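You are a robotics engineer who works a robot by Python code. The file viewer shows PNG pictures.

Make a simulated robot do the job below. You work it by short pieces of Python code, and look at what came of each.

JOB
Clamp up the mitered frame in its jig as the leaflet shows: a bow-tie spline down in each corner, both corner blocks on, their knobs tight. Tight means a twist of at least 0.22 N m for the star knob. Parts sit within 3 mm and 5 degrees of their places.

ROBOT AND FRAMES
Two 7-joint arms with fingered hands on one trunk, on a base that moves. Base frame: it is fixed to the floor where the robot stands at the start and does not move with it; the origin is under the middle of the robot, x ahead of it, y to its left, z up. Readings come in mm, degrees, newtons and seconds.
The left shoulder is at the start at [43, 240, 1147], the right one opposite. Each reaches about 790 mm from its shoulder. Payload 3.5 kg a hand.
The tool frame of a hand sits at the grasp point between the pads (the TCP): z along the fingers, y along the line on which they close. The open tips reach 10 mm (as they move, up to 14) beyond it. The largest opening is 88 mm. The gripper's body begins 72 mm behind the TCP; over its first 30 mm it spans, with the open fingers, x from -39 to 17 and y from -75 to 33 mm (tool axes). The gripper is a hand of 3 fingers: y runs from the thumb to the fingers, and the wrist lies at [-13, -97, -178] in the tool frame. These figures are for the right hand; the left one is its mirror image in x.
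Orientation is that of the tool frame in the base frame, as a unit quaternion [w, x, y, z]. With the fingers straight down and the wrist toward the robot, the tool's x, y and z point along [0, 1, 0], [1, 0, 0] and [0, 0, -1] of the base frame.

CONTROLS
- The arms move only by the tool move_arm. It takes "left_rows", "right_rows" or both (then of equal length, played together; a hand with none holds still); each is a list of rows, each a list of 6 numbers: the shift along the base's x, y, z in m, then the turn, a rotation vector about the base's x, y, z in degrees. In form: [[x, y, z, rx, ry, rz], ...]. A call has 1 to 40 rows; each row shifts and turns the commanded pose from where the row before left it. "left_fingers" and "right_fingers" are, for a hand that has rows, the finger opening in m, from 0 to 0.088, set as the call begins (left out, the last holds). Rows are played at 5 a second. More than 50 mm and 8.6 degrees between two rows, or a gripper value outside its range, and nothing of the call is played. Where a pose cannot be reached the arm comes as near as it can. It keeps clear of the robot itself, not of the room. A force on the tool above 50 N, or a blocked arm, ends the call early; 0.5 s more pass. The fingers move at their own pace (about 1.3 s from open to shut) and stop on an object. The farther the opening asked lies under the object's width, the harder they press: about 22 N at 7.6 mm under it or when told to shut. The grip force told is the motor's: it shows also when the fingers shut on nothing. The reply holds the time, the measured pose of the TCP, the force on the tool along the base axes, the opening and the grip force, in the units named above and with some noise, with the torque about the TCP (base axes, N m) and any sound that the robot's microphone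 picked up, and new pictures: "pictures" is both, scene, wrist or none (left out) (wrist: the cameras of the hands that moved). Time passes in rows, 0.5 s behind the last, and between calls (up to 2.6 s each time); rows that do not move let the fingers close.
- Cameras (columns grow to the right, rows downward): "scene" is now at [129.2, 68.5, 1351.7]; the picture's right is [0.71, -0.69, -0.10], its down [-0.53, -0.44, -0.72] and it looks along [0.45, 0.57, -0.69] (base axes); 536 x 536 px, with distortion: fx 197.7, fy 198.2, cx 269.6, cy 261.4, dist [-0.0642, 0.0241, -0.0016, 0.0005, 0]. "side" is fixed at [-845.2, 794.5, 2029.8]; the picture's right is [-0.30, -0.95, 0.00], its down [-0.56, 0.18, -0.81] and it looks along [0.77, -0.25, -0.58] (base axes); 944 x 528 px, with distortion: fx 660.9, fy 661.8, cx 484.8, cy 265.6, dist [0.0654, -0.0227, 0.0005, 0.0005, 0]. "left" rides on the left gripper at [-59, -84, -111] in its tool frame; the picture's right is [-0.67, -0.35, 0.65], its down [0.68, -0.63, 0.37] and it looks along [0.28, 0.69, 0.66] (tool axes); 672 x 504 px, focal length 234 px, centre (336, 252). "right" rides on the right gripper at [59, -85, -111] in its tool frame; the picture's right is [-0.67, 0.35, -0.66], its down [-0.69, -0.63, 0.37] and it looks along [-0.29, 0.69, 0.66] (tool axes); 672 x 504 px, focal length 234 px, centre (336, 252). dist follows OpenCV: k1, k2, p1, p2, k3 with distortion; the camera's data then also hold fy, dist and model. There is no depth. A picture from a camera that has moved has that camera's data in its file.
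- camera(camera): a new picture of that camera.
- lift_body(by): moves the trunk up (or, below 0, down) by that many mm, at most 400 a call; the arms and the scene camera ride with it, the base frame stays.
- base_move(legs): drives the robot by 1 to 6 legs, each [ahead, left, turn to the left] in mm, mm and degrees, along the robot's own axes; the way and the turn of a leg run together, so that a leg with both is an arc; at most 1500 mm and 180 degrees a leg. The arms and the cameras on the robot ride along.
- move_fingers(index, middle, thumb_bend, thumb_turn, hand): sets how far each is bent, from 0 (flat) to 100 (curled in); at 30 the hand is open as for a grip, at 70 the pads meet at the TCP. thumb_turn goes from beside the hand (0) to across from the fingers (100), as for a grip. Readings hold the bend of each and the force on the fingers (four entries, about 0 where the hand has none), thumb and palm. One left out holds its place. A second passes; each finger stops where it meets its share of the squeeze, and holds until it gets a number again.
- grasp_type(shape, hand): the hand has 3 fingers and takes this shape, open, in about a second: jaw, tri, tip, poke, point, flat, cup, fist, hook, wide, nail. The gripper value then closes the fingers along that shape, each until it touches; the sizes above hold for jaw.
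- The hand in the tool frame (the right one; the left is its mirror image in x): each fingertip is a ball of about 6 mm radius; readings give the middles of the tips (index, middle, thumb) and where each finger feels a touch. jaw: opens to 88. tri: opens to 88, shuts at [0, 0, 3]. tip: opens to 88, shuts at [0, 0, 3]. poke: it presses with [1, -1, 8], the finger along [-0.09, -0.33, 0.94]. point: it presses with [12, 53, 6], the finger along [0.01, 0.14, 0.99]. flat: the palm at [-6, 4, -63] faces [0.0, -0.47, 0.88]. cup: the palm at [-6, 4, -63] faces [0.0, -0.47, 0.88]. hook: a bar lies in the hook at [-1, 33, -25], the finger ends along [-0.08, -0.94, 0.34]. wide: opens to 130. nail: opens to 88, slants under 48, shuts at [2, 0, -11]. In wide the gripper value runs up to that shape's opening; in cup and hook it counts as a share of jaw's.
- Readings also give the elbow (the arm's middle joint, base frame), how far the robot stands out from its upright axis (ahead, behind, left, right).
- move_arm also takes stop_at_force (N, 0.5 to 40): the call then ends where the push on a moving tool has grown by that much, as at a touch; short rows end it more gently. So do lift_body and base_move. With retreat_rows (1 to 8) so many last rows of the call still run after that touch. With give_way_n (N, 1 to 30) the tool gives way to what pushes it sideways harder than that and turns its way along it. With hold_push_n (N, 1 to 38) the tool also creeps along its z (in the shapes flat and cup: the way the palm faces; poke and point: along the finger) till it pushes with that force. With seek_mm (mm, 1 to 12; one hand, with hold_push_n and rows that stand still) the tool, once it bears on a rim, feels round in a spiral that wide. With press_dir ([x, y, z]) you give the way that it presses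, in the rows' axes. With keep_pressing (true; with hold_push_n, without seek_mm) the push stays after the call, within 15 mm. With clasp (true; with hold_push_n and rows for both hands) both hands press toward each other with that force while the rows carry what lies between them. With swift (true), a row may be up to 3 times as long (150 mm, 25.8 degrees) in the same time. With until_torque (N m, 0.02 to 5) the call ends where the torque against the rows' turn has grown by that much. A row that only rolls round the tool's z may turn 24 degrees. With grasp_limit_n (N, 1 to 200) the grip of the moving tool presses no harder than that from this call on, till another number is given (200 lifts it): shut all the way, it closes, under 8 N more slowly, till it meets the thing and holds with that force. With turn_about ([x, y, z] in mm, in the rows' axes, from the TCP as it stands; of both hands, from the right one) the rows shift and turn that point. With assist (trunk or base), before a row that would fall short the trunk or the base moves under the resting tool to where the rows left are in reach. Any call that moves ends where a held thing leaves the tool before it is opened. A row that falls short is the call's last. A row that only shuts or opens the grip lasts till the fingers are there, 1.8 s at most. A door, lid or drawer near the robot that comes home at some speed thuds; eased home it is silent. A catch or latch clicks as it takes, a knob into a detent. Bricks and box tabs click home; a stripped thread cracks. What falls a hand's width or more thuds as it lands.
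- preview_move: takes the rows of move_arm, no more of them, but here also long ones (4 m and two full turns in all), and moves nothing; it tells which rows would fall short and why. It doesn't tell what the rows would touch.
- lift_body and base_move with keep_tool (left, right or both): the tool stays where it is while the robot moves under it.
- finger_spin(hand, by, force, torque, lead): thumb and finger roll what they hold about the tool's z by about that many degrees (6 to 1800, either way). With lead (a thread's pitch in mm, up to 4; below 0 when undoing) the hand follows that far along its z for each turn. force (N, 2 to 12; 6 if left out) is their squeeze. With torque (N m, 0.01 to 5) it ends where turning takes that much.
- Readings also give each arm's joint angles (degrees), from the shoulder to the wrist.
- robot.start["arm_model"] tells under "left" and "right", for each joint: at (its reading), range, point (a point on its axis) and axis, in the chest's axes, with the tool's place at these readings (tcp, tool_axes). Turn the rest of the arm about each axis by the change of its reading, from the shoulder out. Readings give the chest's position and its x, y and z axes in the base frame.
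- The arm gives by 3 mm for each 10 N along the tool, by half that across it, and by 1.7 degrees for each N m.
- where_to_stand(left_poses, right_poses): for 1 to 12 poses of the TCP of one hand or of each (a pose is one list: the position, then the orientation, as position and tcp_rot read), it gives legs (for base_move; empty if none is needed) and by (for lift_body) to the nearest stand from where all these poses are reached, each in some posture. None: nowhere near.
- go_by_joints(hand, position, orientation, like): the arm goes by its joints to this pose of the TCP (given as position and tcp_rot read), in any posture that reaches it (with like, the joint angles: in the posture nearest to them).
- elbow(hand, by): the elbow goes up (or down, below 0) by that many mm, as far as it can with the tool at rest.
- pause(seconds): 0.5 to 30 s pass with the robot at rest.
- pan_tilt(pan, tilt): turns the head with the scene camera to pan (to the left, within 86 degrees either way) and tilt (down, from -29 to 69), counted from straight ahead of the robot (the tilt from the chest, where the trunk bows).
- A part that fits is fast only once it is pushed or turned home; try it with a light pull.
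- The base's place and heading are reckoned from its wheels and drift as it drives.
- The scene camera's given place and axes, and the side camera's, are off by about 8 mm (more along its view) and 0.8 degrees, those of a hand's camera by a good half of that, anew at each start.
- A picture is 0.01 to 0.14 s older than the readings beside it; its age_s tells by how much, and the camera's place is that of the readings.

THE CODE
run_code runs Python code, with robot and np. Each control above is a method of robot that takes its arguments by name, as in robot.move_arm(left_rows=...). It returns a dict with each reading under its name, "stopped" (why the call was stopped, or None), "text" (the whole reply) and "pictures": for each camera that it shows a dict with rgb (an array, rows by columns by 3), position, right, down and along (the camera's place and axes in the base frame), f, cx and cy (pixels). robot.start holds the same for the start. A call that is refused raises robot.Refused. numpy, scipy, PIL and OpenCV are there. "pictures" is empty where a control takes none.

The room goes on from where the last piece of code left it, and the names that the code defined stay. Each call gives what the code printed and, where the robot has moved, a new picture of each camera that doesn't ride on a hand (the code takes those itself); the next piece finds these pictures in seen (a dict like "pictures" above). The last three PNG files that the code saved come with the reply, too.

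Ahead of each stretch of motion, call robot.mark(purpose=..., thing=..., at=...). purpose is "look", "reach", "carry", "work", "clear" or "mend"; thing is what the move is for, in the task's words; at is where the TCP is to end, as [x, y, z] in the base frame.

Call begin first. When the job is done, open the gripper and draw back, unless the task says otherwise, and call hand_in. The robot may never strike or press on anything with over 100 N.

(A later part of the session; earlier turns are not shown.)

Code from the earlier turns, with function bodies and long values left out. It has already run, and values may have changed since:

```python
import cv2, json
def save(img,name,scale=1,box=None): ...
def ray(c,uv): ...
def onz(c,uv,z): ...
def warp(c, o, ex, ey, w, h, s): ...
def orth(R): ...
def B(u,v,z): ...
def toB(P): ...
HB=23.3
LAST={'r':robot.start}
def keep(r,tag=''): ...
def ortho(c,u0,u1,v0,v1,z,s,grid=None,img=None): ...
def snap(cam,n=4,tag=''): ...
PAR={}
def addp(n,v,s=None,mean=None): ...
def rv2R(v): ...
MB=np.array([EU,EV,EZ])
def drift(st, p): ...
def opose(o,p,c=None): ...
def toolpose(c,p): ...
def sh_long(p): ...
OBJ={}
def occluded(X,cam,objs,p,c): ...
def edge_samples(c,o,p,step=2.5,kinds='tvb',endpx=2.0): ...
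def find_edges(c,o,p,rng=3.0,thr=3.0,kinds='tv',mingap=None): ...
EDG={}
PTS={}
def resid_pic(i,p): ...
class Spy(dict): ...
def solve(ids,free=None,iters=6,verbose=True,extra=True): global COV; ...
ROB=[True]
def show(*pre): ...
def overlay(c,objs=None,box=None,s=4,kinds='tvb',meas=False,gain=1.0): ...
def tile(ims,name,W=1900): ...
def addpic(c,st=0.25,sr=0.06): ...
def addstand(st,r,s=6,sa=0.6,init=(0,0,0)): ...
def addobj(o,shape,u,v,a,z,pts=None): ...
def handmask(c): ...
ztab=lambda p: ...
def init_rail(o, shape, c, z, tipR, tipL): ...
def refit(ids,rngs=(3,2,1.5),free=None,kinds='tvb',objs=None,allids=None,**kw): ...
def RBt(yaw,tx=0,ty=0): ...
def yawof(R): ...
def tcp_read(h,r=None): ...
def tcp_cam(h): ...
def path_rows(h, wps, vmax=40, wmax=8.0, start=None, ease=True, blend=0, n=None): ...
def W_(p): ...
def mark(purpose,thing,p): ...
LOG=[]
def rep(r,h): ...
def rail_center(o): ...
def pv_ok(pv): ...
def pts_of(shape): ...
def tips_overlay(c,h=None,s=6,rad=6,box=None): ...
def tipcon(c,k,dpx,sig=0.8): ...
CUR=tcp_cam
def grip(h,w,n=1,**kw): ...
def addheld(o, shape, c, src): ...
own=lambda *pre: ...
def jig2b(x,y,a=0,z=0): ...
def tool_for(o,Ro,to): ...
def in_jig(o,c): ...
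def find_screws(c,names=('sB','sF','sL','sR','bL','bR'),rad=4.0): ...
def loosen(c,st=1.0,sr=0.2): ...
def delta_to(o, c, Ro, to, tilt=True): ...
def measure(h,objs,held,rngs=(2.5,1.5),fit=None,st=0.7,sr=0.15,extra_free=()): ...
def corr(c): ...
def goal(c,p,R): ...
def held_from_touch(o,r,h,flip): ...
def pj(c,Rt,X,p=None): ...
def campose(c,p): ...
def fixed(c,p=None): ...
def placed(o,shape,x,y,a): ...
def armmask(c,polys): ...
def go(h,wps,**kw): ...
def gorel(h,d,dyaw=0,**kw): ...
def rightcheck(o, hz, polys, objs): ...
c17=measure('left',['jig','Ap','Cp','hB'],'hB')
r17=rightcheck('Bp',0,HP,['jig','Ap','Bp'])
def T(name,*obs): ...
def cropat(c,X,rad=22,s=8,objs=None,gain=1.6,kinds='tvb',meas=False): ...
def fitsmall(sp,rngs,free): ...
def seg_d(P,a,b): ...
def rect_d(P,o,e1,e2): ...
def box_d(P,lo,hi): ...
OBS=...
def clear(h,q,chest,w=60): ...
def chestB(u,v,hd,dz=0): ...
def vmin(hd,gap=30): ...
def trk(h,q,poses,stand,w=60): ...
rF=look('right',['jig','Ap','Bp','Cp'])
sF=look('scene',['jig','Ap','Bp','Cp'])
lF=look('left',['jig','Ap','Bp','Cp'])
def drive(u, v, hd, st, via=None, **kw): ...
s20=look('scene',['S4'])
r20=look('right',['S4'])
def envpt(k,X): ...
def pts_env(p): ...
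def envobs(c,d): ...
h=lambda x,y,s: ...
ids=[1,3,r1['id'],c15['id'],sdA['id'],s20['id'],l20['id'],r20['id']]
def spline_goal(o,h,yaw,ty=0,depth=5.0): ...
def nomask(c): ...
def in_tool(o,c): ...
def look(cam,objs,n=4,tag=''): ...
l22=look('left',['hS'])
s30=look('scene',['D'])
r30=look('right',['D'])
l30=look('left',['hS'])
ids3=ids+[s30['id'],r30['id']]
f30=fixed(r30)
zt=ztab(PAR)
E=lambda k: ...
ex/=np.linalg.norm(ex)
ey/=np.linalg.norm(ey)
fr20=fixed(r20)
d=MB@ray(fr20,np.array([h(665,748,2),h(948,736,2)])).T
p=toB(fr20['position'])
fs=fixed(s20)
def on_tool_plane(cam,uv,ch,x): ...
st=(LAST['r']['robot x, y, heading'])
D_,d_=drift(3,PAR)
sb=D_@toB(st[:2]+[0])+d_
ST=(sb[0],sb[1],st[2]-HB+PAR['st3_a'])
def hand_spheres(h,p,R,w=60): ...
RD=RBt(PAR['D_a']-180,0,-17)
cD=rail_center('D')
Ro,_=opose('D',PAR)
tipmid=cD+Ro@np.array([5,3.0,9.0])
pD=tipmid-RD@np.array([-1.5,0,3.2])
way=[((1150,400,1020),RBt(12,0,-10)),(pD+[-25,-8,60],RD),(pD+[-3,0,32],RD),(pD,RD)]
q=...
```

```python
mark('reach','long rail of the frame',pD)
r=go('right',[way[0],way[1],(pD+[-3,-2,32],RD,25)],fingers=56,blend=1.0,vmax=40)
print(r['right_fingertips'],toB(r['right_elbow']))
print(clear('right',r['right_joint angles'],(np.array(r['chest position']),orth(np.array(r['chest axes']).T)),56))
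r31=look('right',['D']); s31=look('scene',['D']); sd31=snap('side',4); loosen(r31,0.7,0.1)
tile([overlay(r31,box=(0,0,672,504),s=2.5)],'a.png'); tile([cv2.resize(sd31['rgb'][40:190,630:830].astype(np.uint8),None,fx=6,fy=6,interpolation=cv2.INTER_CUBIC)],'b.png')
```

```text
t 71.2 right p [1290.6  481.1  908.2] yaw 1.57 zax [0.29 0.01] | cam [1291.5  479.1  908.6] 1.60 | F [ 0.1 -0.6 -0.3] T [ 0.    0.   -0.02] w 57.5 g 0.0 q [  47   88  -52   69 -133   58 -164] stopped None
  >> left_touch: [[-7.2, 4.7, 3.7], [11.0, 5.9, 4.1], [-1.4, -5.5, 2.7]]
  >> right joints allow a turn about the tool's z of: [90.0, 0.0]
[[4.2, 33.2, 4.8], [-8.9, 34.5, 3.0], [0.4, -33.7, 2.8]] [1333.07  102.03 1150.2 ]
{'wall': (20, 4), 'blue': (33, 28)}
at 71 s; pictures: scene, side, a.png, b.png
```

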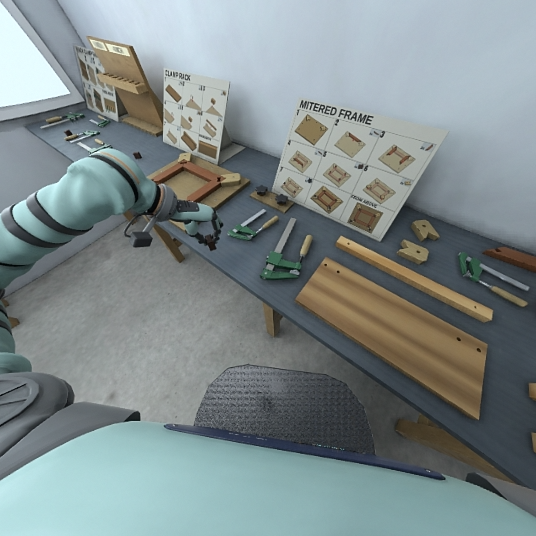

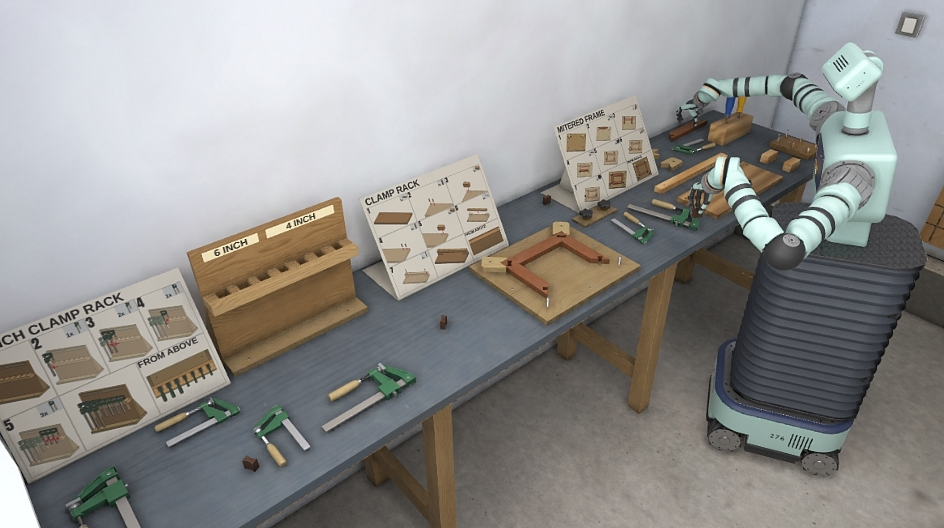

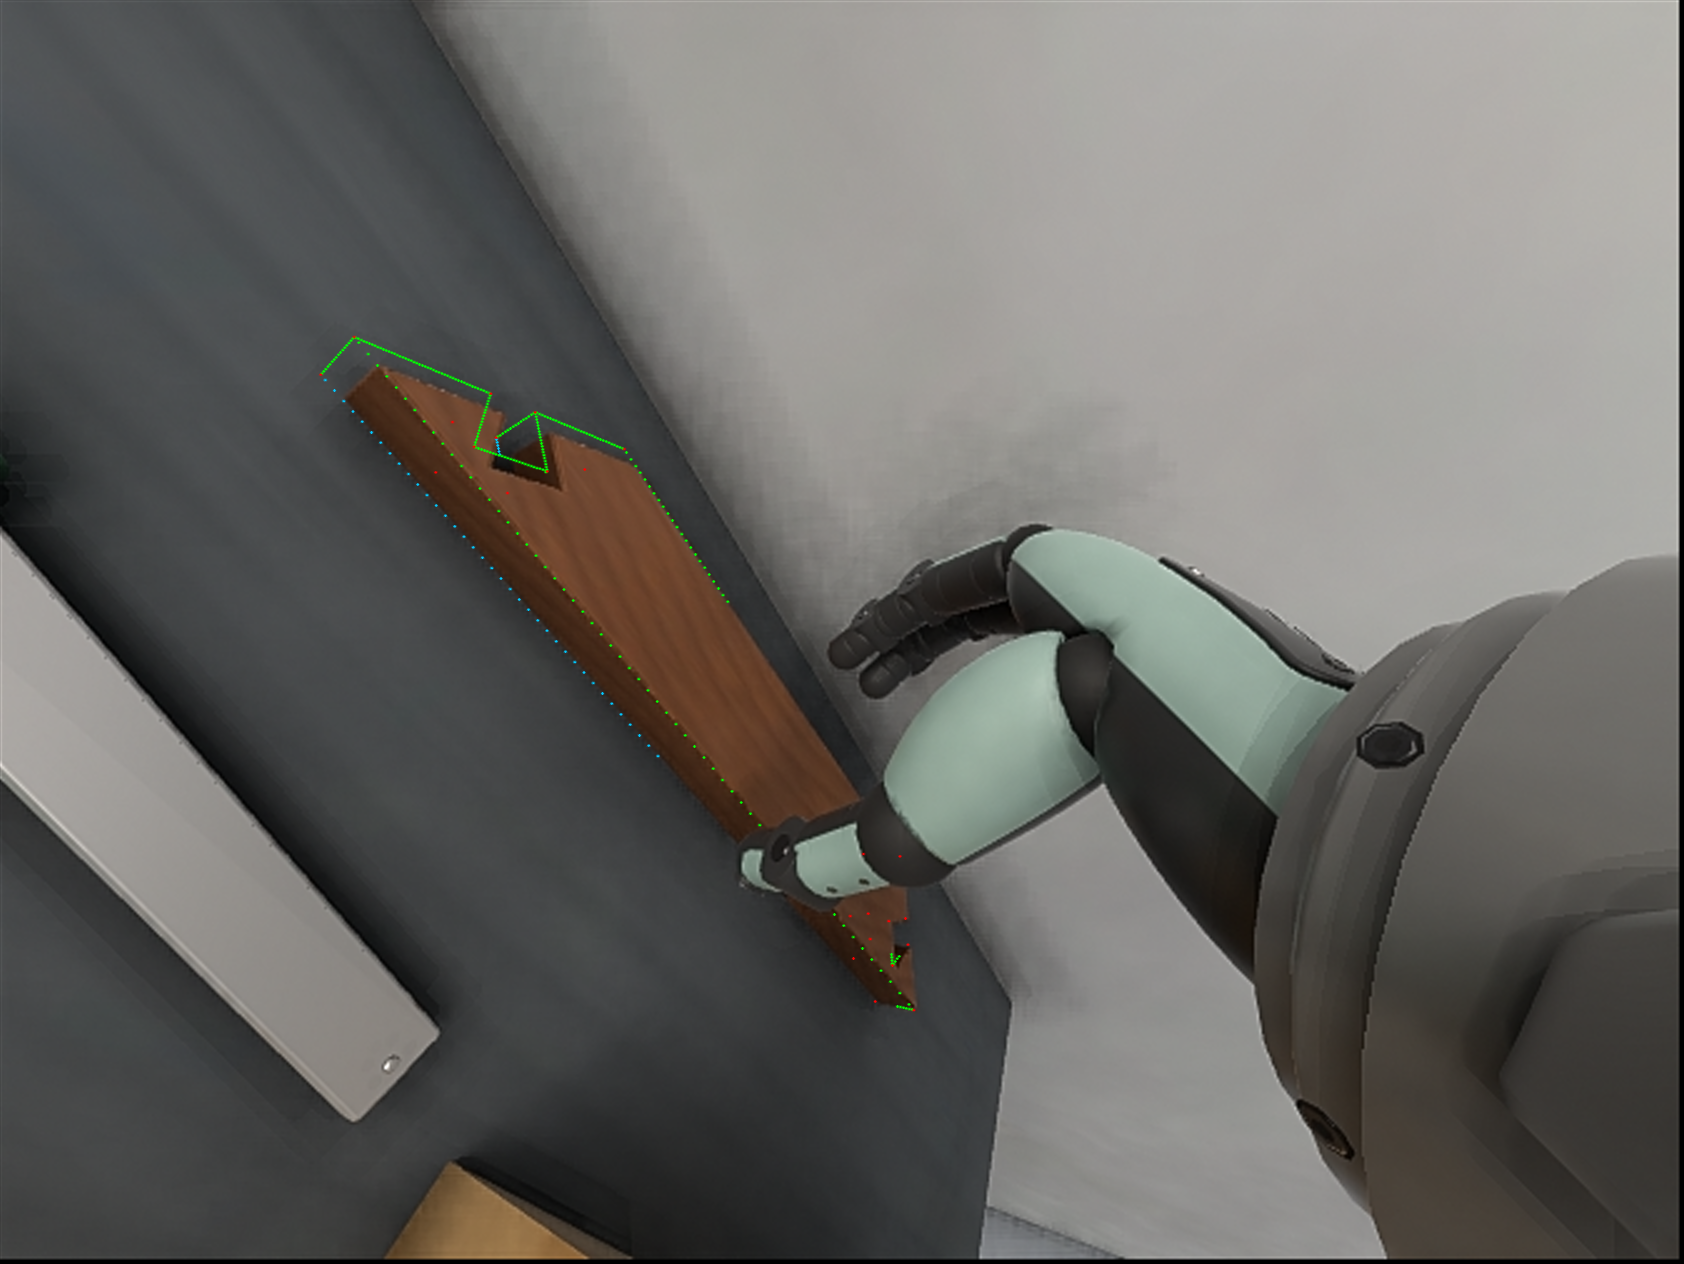

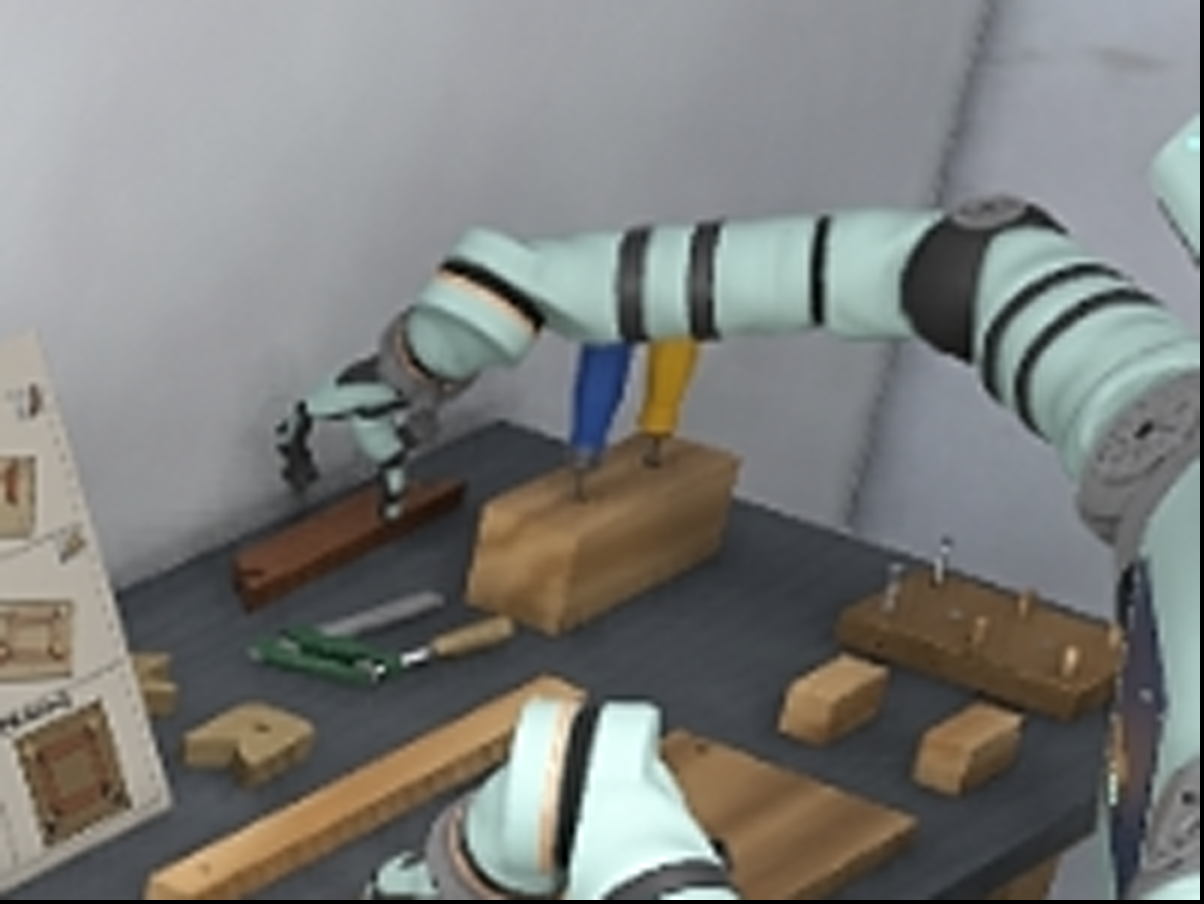

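```python
print(s30['position'],s31['position'],s30['along'],s31['along'],LAST['r']['robot x, y, heading'])
s31['objs']=['jig','Ap','Bp','Cp','D']; s31['mask']=None; armmask(s31,[[(0,200),(70,160),(110,145),(150,180),(178,188),(222,208),(224,255),(130,250),(0,270)]]); loosen(s31,2,0.5)
# shift of the whole head picture, by optical flow on the bench
g0=cv2.cvtColor(s30['rgb'].astype(np.uint8),cv2.COLOR_RGB2GRAY); g1=cv2.cvtColor(s31['rgb'].astype(np.uint8),cv2.COLOR_RGB2GRAY)
def flowpts(c0,c1,polys,z):
    g0=cv2.cvtColor(c0['rgb'].astype(np.uint8),cv2.COLOR_RGB2GRAY); g1=cv2.cvtColor(c1['rgb'].astype(np.uint8),cv2.COLOR_RGB2GRAY)
    m=np.zeros(g0.shape,np.uint8); [cv2.fillPoly(m,[np.array(p,np.int32)],255) for p in polys]
    p0=cv2.goodFeaturesToTrack(g0,80,0.02,6,mask=m); p1,ok,_=cv2.calcOpticalFlowPyrLK(g0,g1,p0,None,winSize=(11,11)); p0=p0.reshape(-1,2);p1=p1.reshape(-1,2)
    return toB(onz(fixed(c0),p0,z)),toB(onz(fixed(c1),p1,z))
X0,X1=flowpts(s30,s31,[[(235,190),(300,215),(470,250),(500,300),(485,420),(240,250)]],870)
print('apparent shift of bench things',np.median(X1-X0,0),np.std(X1-X0,0))
PTS[r31['id']]={'D':dict(v5=np.array(h(381,367,2.5)),w5=np.array(h(346,399,2.5)),v0=np.array(h(632,461,2.5)),v6=np.array(h(916,1009,2.5)))}
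loosen(r31,3,0.3); solve([r31['id']],free=own('p%d_'%r31['id']),extra=False); PTS[r31['id']]={}
refit([r31['id']],(3,2,1.5),free=own('p%d_'%r31['id']),extra=False); show('p%d_'%r31['id'])
print(toolpose(r31,PAR)[1]); in_tool('D',r31)
tile([overlay(r31,s=4),tips_overlay(r31,s=5)],'a.png')
```

```text
[ 574.1 -656.5 1333.1] [ 575.6 -657.4 1333.1] [ 0.25  0.5  -0.83] [ 0.25  0.5  -0.83] [499.1, -783.7, 54.0]
apparent shift of bench things [-0.99  0.48  0.  ] [0.49 1.08 0.  ]
rms {57: (8, 0.32)}
rms {57: (181, 0.16)}
p57_tx -4.64(0.52)  p57_ty -1.01(0.44)  p57_tz 1.54(0.61)  p57_rx -0.10(0.21)  p57_ry 0.11(0.15)  p57_rz -0.10(0.10)
[1286.86  477.88  909.78]
  in tool: top [ -1.8 -10.7  33.8] yaw -0.3 axis [-16.7  -0. ]
at 71 s; pictures: a.png
```

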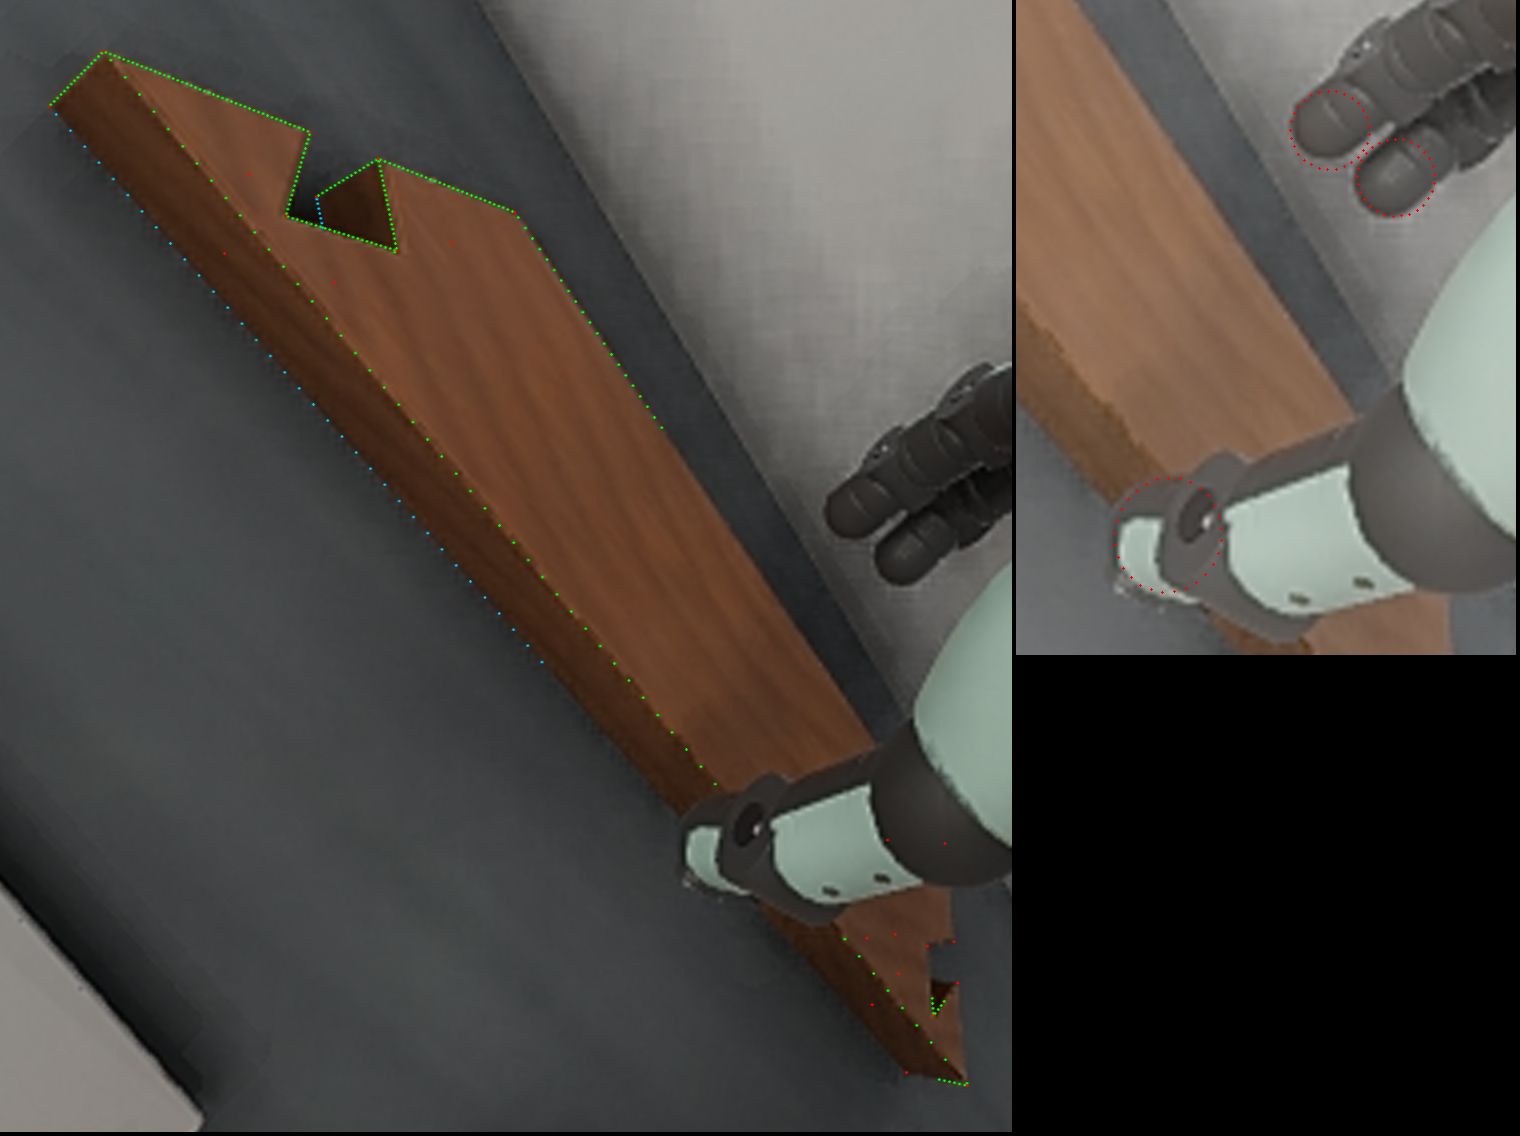

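```python
g,Rg=goal(r31,pD+[-1,0.7,0.6],RD)
r=go('right',[(g+[0,0,20],Rg,12),(g,None,8)],blend=0.5,stop_at_force=5,ease=False)
print(clear('right',r['right_joint angles'],(np.array(r['chest position']),orth(np.array(r['chest axes']).T)),56))
r32=look('right',['D']); loosen(r32,3,0.3)
for k in 'tx ty tz rx ry rz'.split(): PAR['p%d_%s'%(r32['id'],k)]=PAR['p%d_%s'%(r31['id'],k)]
refit([r32['id']],(4,2,1.5),free=own('p%d_'%r32['id']),extra=False); R,t=toolpose(r32,PAR); print(t,(t+np.array(r['right_fingertips'])@R.T))
tile([overlay(r32,s=3)],'a.png')
```

```text
t 73.6 right p [1291.4  489.7  872.8] yaw 2.26 zax [0.29 0.01] | cam [1291.8  488.2  872.5] 2.09 | F [ 1.1 -0.3  2.5] T [ 0.05 -0.   -0.01] w 57.4 g 0.1 q [  46   82  -53   62 -133   53 -165] stopped stopped in row 5 (right hand): the force on the tool changed by as much as was asked; the commanded pose now lies on the row's line, as far along as the tool got
  >> left_touch: [[-7.7, 5.0, 3.0], [11.4, 7.5, 5.9], [-1.1, -6.2, 3.0]]
  >> right_touch: [[8.3, 35.9, 9.8], -, -]
  >> right joints allow a turn about the tool's z of: [80.0, 0.0]
  >> stopped in row 5 (right hand): the force on the tool changed by as much as was asked; the commanded pose now lies on the row's line, as far along as the tool got
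{'wall': (12, 4), 'blue': (21, 28), 'sdblock': (39, 10)}
rms {60: (210, 0.19)}
[1287.62  487.03  873.96] [[1283.86  520.12  868.13]
 [1295.82  521.84  873.68]
 [1290.17  452.7   870.84]]
at 74 s; pictures: scene, side, a.png
```

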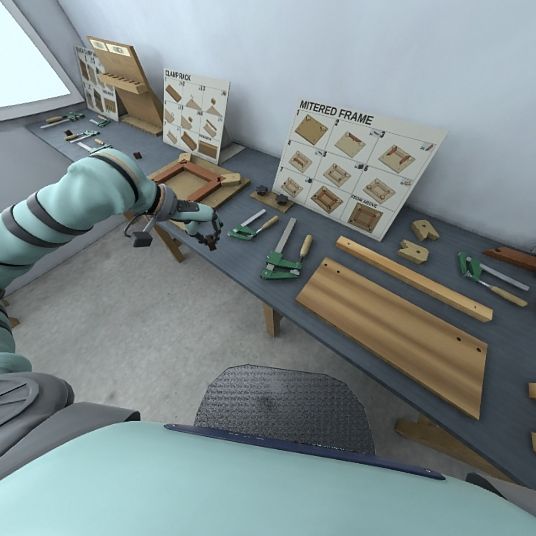

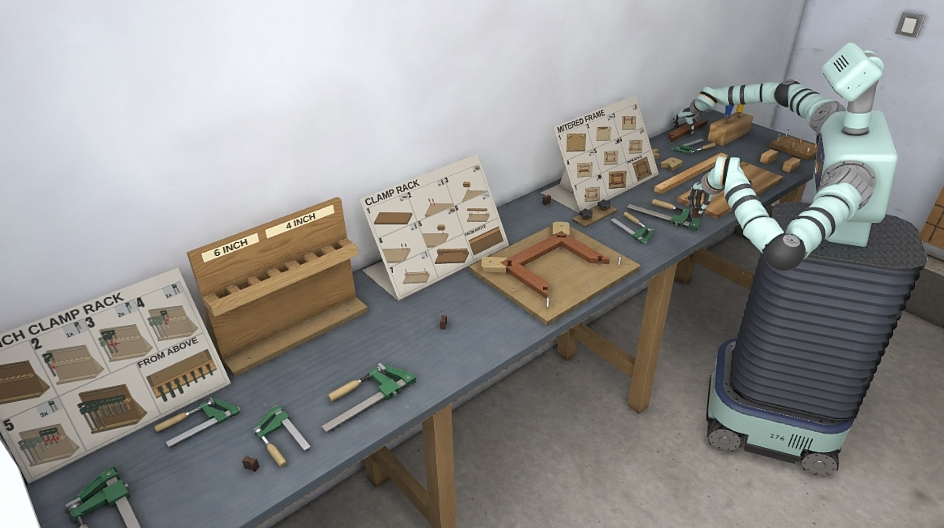

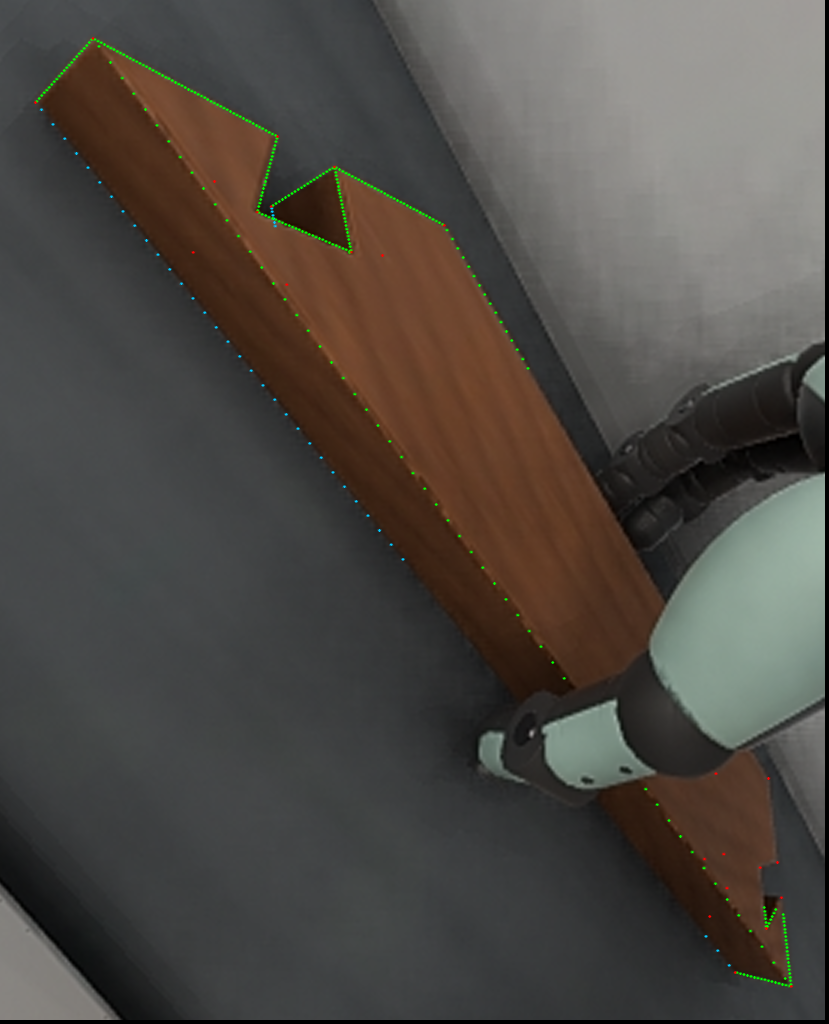

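```python
W=MB.T
r=robot.move_arm(right_rows=[list(W@np.array([0,0,0.001]))+[0,0,0],[0.]*6,[0.]*6,[0.]*6,[0.]*6,[0.]*6],right_fingers=0.0); keep(r); LOG.append(r); rep(r,'right'); print(r['right_fingertips'],r['right_finger forces'])
print('left',r['left_fingertips'],r['left_finger forces'],r['left_width'])
l33=look('left',['hS']); r33=look('right',['hD'])
def addheld(o,shape,c,src,cref=None):
    cref=cref or c; Rt,t=toolpose(cref,PAR); Ro,to=opose(src,PAR,cref); Rl=Rt.T@Ro@np.diag([1,-1,-1.]); tl=Rt.T@(to-t)
    z=Rl[:,2]; ax=np.cross([0,0,1],z); ang=np.arctan2(np.linalg.norm(ax),z[2]); rv=ax/(np.linalg.norm(ax)+1e-12)*ang; Rr=rv2R(rv).T@Rl
    OBJ[o]=dict(shape=shape,z=None,pts=pts_of(shape))
    addp(o+'_u',tl[0],5);addp(o+'_v',tl[1],5);addp(o+'_z',tl[2],3);addp(o+'_a',np.degrees(np.arctan2(Rr[1,0],Rr[0,0])),5);addp(o+'_rx',np.degrees(rv[0]),4);addp(o+'_ry',np.degrees(rv[1]),4)
addheld('hD',sh_long,r33,'D',r32); show('hD')
refit([r33['id']],(6,4,2,1.5),free=own('hD_'),extra=False); show('hD')
tile([overlay(r33,s=3),overlay(nomask(l33),['hS'],box=(290,240,400,340),s=8,gain=1.5)],'a.png')
```

```text
t 75.2 right p [1291.3  489.5  873. ] yaw 2.25 zax [0.29 0.01] | cam [1291.7  488.1  872.3] 2.20 | F [-0.   0.4  1.2] T [ 0.03 -0.03  0.  ] w 34.6 g 19.6 q [  46   83  -53   62 -133   53 -165] stopped None
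  >> left_mean force: [-0.04, -0.03, 0.02]
  >> left_touch: [[-6.5, 4.9, 2.9], [9.0, 7.0, 4.1], [-1.0, -5.5, 3.0]]
  >> right_mean force: [0.5, 0.08, 1.38]
  >> right_touch: [[5.7, 18.9, 3.5], [-8.9, 18.1, 3.4], [-0.4, -22.5, 1.9]]
  >> right joints allow a turn about the tool's z of: [80.0, 0.0]
[[4.8, 22.2, 2.8], [-8.5, 21.8, 2.5], [0.4, -26.9, 1.9]] [8.5, 4.5, 0.0, 0.0, 11.6, 0.0]
left [[-6.3, 8.4, 2.8], [9.1, 9.0, 3.3], [-0.3, -10.3, 3.3]] [9.8, 2.9, 0.1, 0.1, 13.1, 0.0] 4.7
hD_u -6.14(0.00)  hD_v -19.90(0.00)  hD_z 15.68(0.00)  hD_a 0.21(0.00)  hD_rx -0.02(0.00)  hD_ry 16.97(0.00)
rms {62: (210, 0.16)}
hD_u -6.07(0.11)  hD_v -20.88(0.17)  hD_z 16.20(0.16)  hD_a 0.44(0.10)  hD_rx -0.19(0.22)  hD_ry 16.97(0.09)
at 75 s; pictures: scene, side, a.png
```

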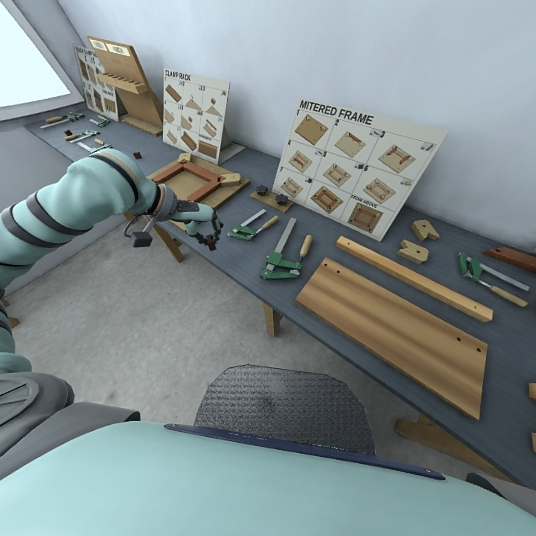

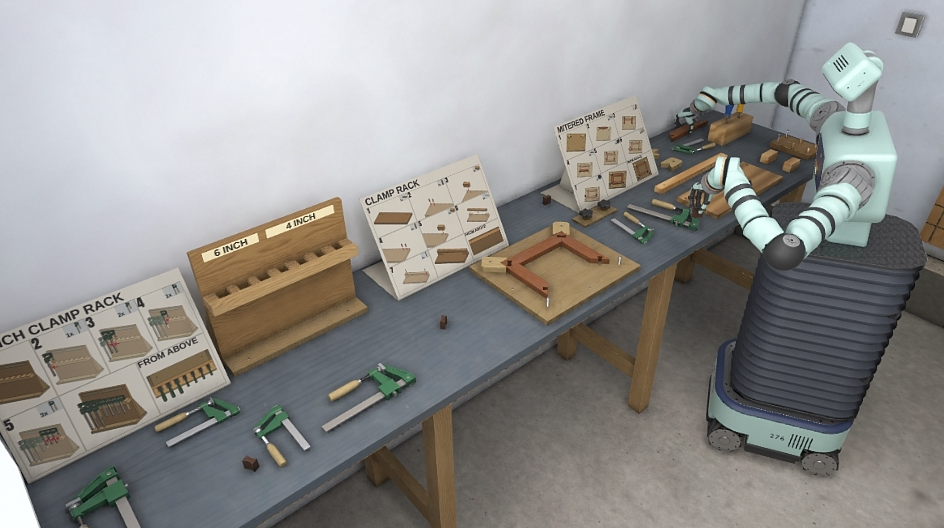

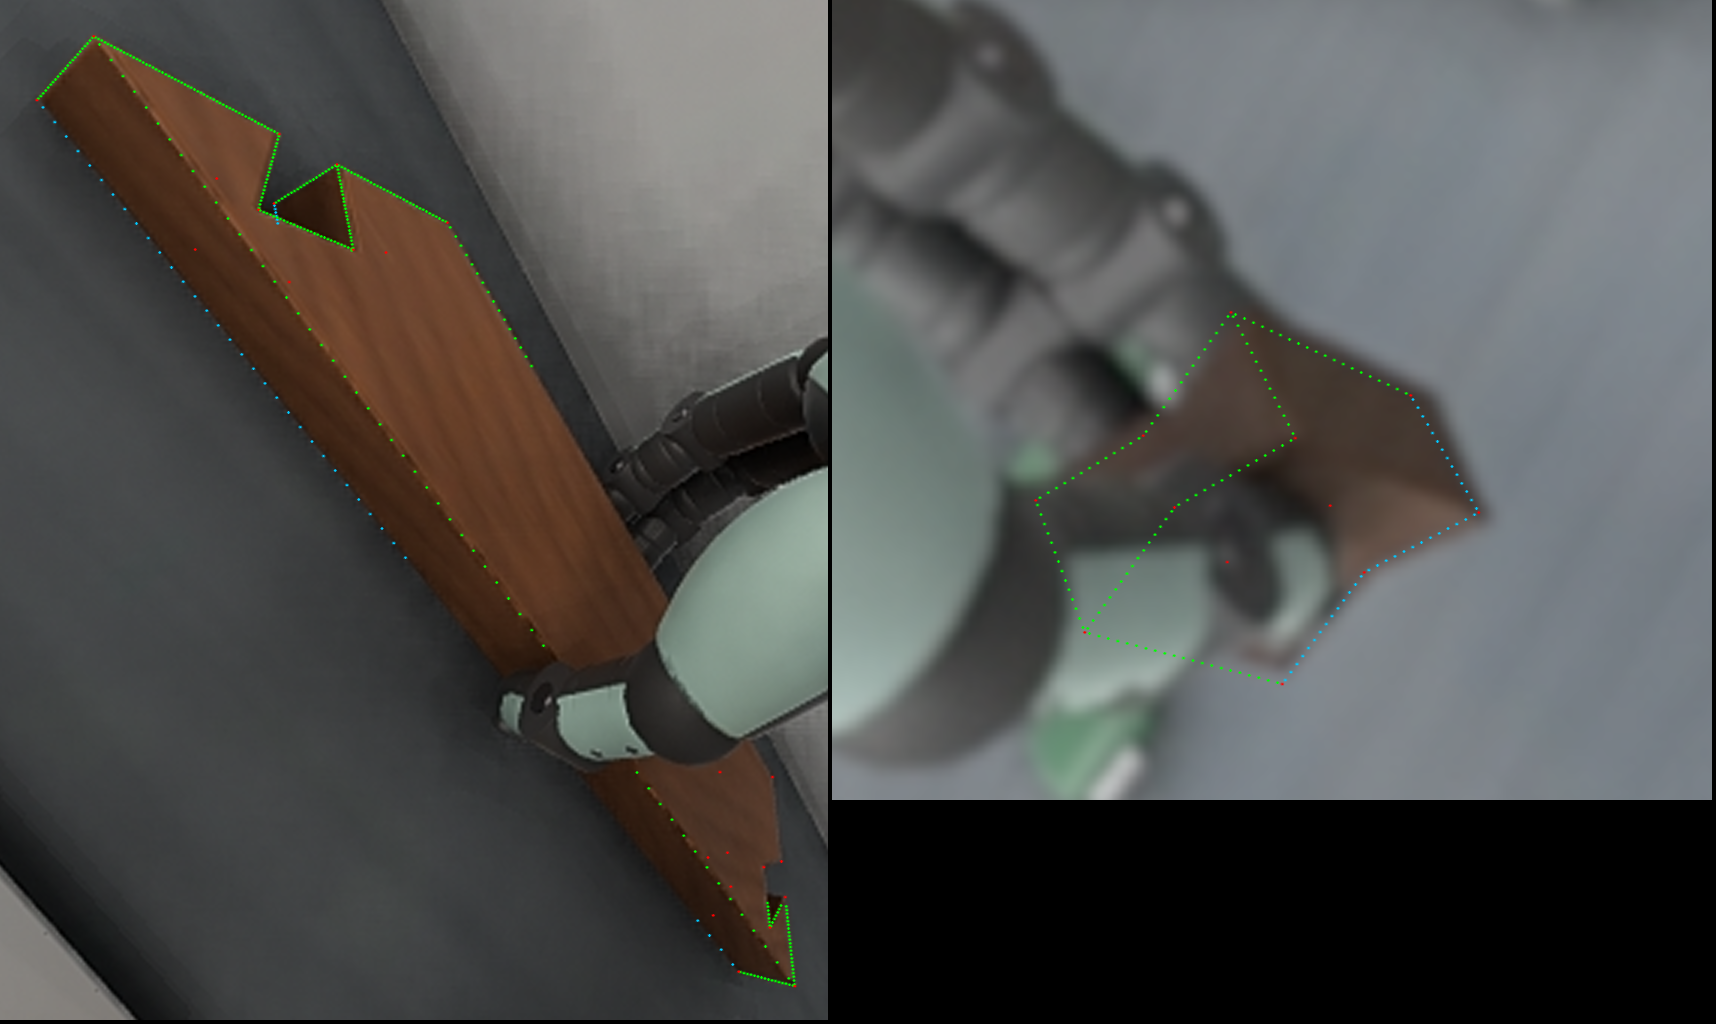

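```python
np.set_printoptions(precision=1,suppress=True,linewidth=170)
R_,p_=CUR('right')
out=[(p_+[-3,-4,45],R_,20),((1200,470,950),R_),((1110,420,960),R_),((1090,260,965),R_)]
q=trk('right',np.array(LAST['r']['right_joint angles']),[(w[0],w[1]) for w in out],ST,w=40)
pT,RT=tool_for('hD',*jig2b(0,-100,180,0)); print(pT,yawof(RT))
qL=np.array(LAST['r']['left_joint angles'])
for st in [(20,-320,0),(-40,-330,0),(20,-370,0),(-30,-330,10)]:
    print(st); trk('right',q,[(pT+[0,-5,40],RT),(pT,RT)],st,w=40); trk('left',qL,[((77,80,900),RBt(-45))],st,w=20)
np.set_printoptions(precision=2,suppress=True,linewidth=170)
```

```text
right [1289.  484.  917.] yaw 2 err 0/0 mg 18 [  88   89 -113   67 -110   40 -154] el [1299  129 1211] {'wall': (17, 4)}
   right [1200.  470.  950.] yaw 2 err 0/0 mg 28 [ 100   87 -117   79 -123   54 -144] el [1281  134 1235] {'wall': (31, 4)}
   right [1110.  420.  960.] yaw 2 err 0/0 mg 28 [ 106   84 -117   94 -136   69 -132] el [1263  139 1250] {}
   right [1090.  260.  965.] yaw 2 err 0/0 mg 10 [ 116   94 -121  132 -154   93 -118] el [1306  105 1265] {}
[176.4  80.5 890.8] 0.21857058141935404
(20, -320, 0)
   right [176.  76. 931.] yaw 0 err 0/0 mg 6 [ 127   46 -126  138 -150   85  -85] el [ 326    3 1320] {}
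   right [176.  81. 891.] yaw 0 err 0/0 mg 9 [ 123   41 -130  135 -155   83  -79] el [ 304   21 1296] {}
   left [ 77.  80. 900.] yaw -45 err 0/0 mg 27 [ 62  26 -58 117  68 -99  75] el [-277    4 1000] {}
(-40, -330, 0)
   right [176.  76. 931.] yaw 0 err 0/0 mg 3 [ 122   62 -128  141 -158   85  -97] el [ 348  -35 1300] {}
   right [176.  81. 891.] yaw 0 err 0/0 mg 0 [ 117   57 -131  137 -164   83  -90] el [ 330  -13 1278] {}
   left [ 77.  80. 900.] yaw -45 err 0/0 mg 39 [ 68  16 -61 105  66 -96  75] el [-279    7 1010] {}
(20, -370, 0)
   right [176.  76. 931.] yaw 0 err 0/0 mg 15 [ 123   49 -123  129 -147   81  -95] el [ 342  -44 1305] {}
   right [176.  81. 891.] yaw 0 err 0/0 mg 12 [ 119   44 -127  125 -152   79  -89] el [ 325  -28 1282] {}
   left [ 77.  80. 900.] yaw -45 err 0/0 mg 37 [ 64  25 -55 107  68 -92  64] el [-272  -41 1007] {}
(-30, -330, 10)
   right [176.  76. 931.] yaw 0 err 36/36 mg 0 [ 121   74 -133  144 -164   93  -96] el [ 356   -3 1292] {}
   right [176.  81. 891.] yaw 0 err 22/22 mg 0 [ 118   65 -139  144 -164   89  -85] el [ 320   26 1282] {}
   left [ 77.  80. 900.] yaw -45 err 0/0 mg 31 [ 71   8 -62  97  66 -91  66] el [-276  -33 1015] {}
at 75 s; pictures: none, as the robot has not moved
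```

```python
mark('carry','long rail of the frame',(1090,260,965))
r=go('right',out,blend=0.8,vmax=42); print(r['right_finger forces'])
r34=look('right',['hD']); refit([r34['id']],(6,4,2,1.5),free=own('hD_'),extra=False); show('hD')
tile([overlay(r34,s=2.5,box=(0,0,672,504))],'a.png')
```

```text
t 78.8 right p [1090.5  259.1  966.3] yaw 2.20 zax [0.29 0.01] | cam [1088.8  257.7  964.9] 2.16 | F [-1.   0.7 -0.7] T [-0.03  0.    0.01] w 30.0 g 22.0 q [  66   95  -63  133 -162  109 -133] stopped None
  >> left_touch: [[-4.9, 4.2, 2.2], [11.2, 6.9, 4.4], [3.9, -6.5, 1.8]]
  >> right_touch: [[5.0, 17.6, 2.8], [-9.6, 18.6, 4.0], [0.9, -21.9, 2.9]]
  >> right joints allow a turn about the tool's z of: [0.0, -40.0]
[12.5, 7.7, 0.0, 0.0, 20.1, 0.0]
rms {63: (232, 0.22)}
hD_u -5.64(0.10)  hD_v -20.34(0.17)  hD_z 16.26(0.15)  hD_a 0.02(0.10)  hD_rx -0.08(0.21)  hD_ry 18.13(0.08)
at 79 s; pictures: scene, side, a.png
```

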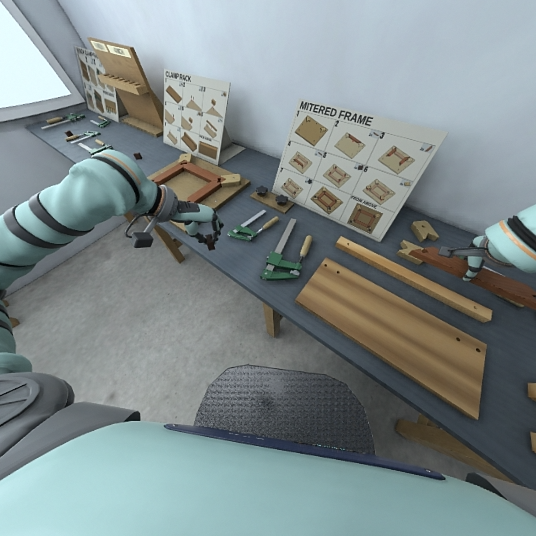

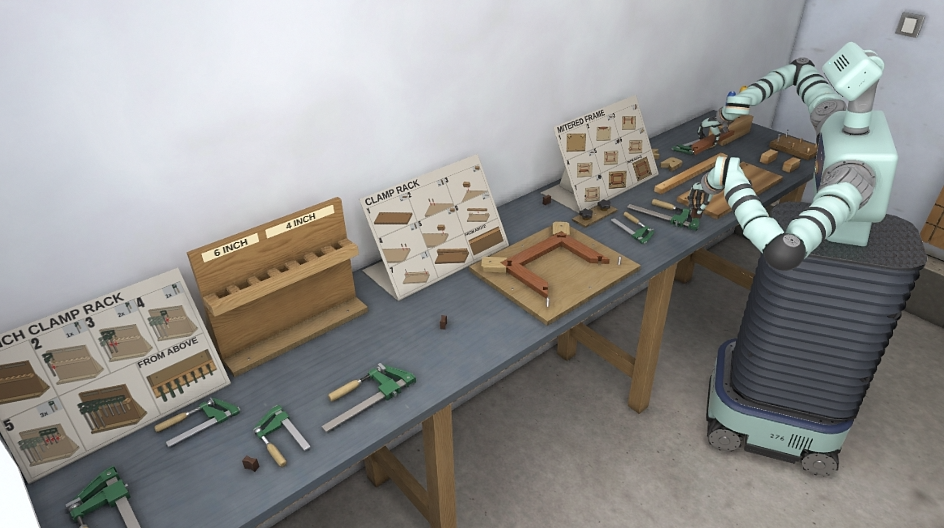

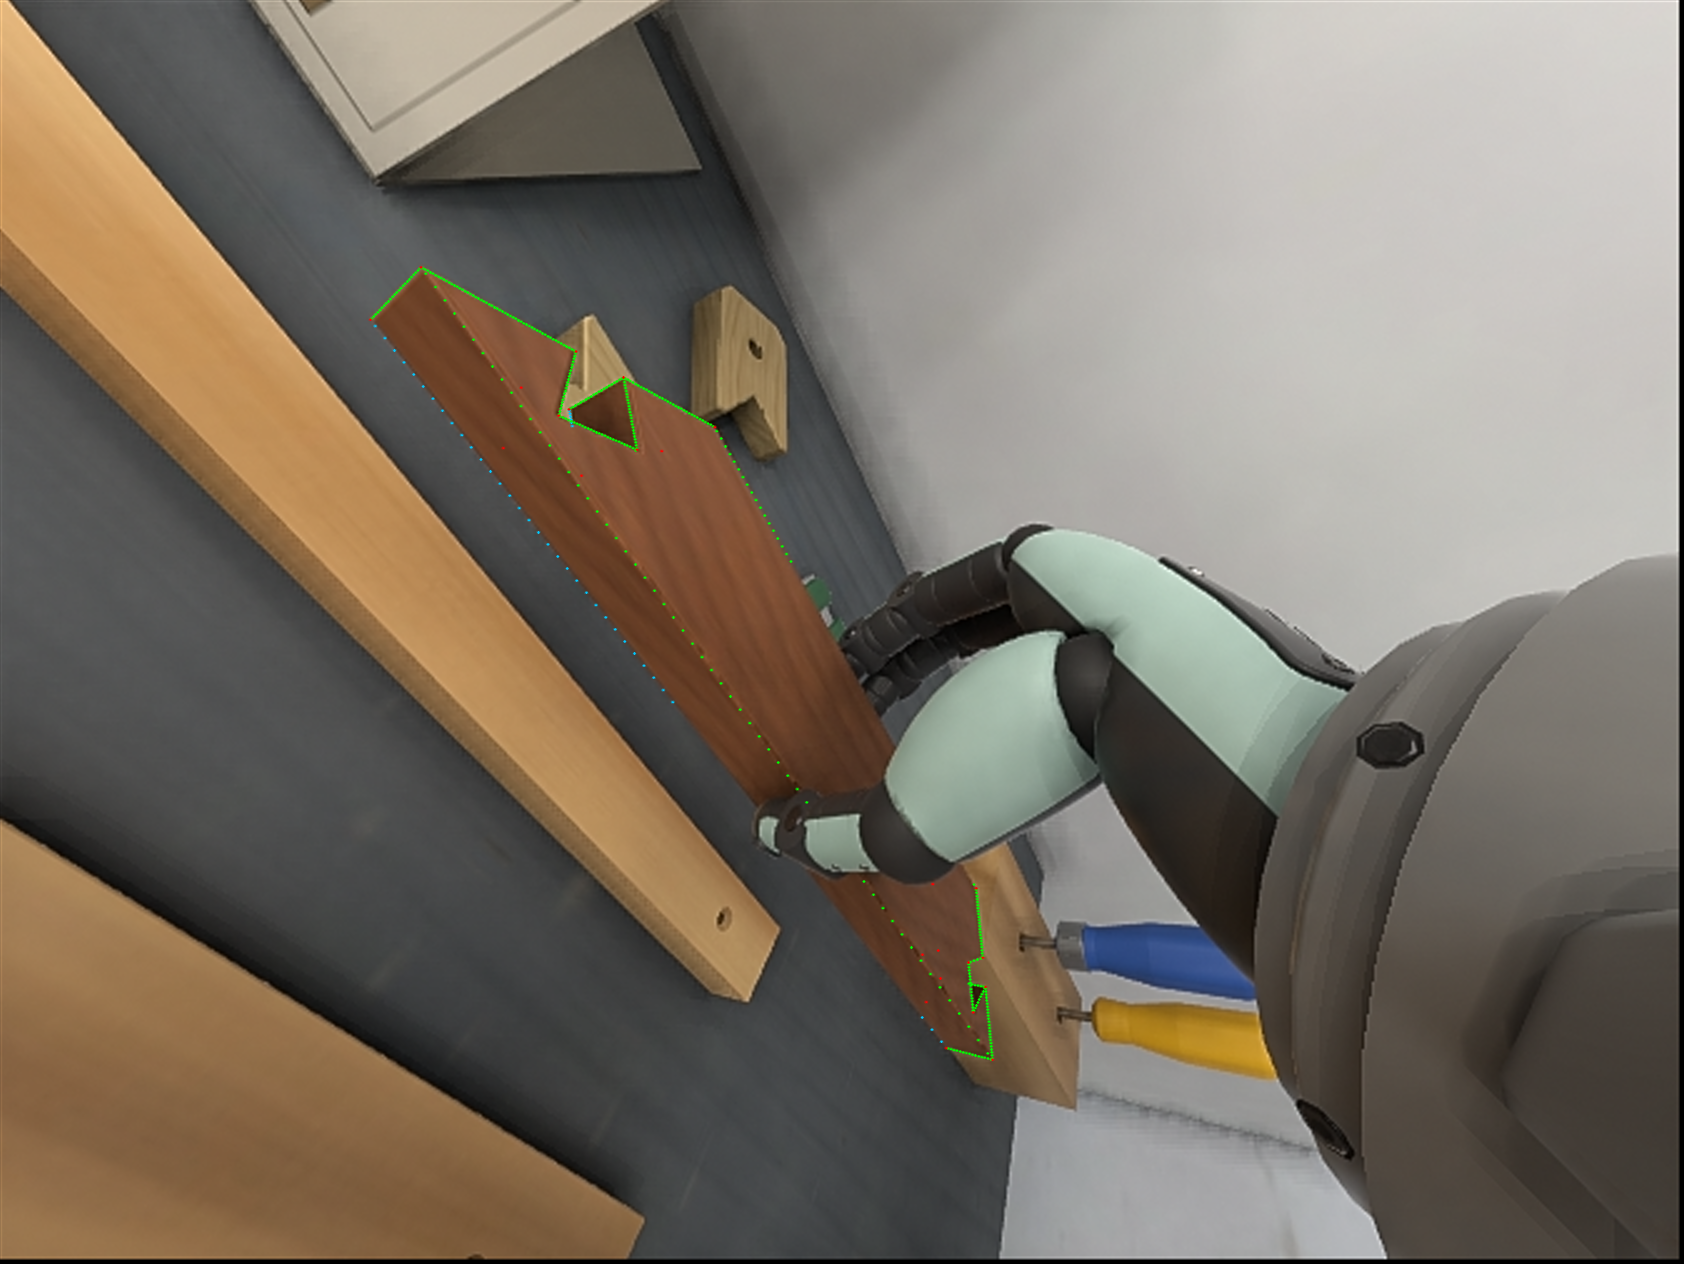

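```python
l34=look('left',['hS'])
print(r['left_fingertips'],r['left_finger forces'],r['left_width'])
for x in LOG[-9:]: print(x['time'],x.get('left_touch'),x['left_fingertips'],x['left_finger forces'])
tile([overlay(nomask(c),['hS'],box=(290,240,400,340),s=5,gain=1.5) for c in (l22,l30,l33,l34)],'a.png',W=1200)
```

```text
[[-4.2, 3.8, 1.8], [10.1, 9.9, 2.5], [4.9, -9.9, 1.3]] [6.8, 6.8, 0.0, 0.0, 13.2, 0.0] 5.2
58.1 None [[-4.4, 35.9, 4.4], [9.6, 36.1, 3.6], [-0.5, -36.9, 3.0]] [0.0, 0.0, 0.1, 0.0, 0.0, 0.0]
60.0 None [[-5.3, 20.0, 4.4], [8.8, 19.7, 3.5], [-0.2, -20.9, 3.6]] [0.1, 0.0, 0.1, 0.0, 0.0, 0.1]
61.7 [[-6.0, 4.6, 4.2], [9.9, 5.4, 3.4], [-1.1, -5.3, 2.2]] [[-5.0, 8.0, 3.2], [8.7, 8.8, 3.0], [-0.3, -10.3, 3.3]] [9.5, 4.0, 0.1, 0.0, 13.7, 0.1]
64.5 [[-5.3, 5.1, 4.4], [10.4, 4.5, 3.8], [-1.3, -6.0, 2.4]] [[-5.0, 8.0, 3.2], [8.7, 8.8, 3.0], [-0.3, -10.3, 3.3]] [9.8, 4.1, 0.1, 0.0, 13.7, 0.0]
67.5 [[-6.0, 5.4, 4.3], [10.1, 4.4, 3.0], [-1.1, -6.0, 3.7]] [[-5.0, 8.0, 3.2], [8.7, 8.8, 3.0], [-0.3, -10.3, 3.3]] [9.7, 3.9, 0.0, 0.1, 13.7, 0.0]
71.2 [[-7.2, 4.7, 3.7], [11.0, 5.9, 4.1], [-1.4, -5.5, 2.7]] [[-6.3, 8.4, 2.8], [9.2, 9.6, 3.3], [-0.3, -10.3, 3.3]] [10.6, 3.5, 0.0, 0.0, 13.9, 0.0]
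73.6 [[-7.7, 5.0, 3.0], [11.4, 7.5, 5.9], [-1.1, -6.2, 3.0]] [[-6.3, 8.4, 2.8], [9.2, 9.6, 3.3], [-0.3, -10.3, 3.3]] [10.7, 3.3, 0.0, 0.0, 13.7, 0.0]
75.2 [[-6.5, 4.9, 2.9], [9.0, 7.0, 4.1], [-1.0, -5.5, 3.0]] [[-6.3, 8.4, 2.8], [9.1, 9.0, 3.3], [-0.3, -10.3, 3.3]] [9.8, 2.9, 0.1, 0.1, 13.1, 0.0]
78.8 [[-4.9, 4.2, 2.2], [11.2, 6.9, 4.4], [3.9, -6.5, 1.8]] [[-4.2, 3.8, 1.8], [10.1, 9.9, 2.5], [4.9, -9.9, 1.3]] [6.8, 6.8, 0.0, 0.0, 13.2, 0.0]
at 79 s; pictures: a.png
```

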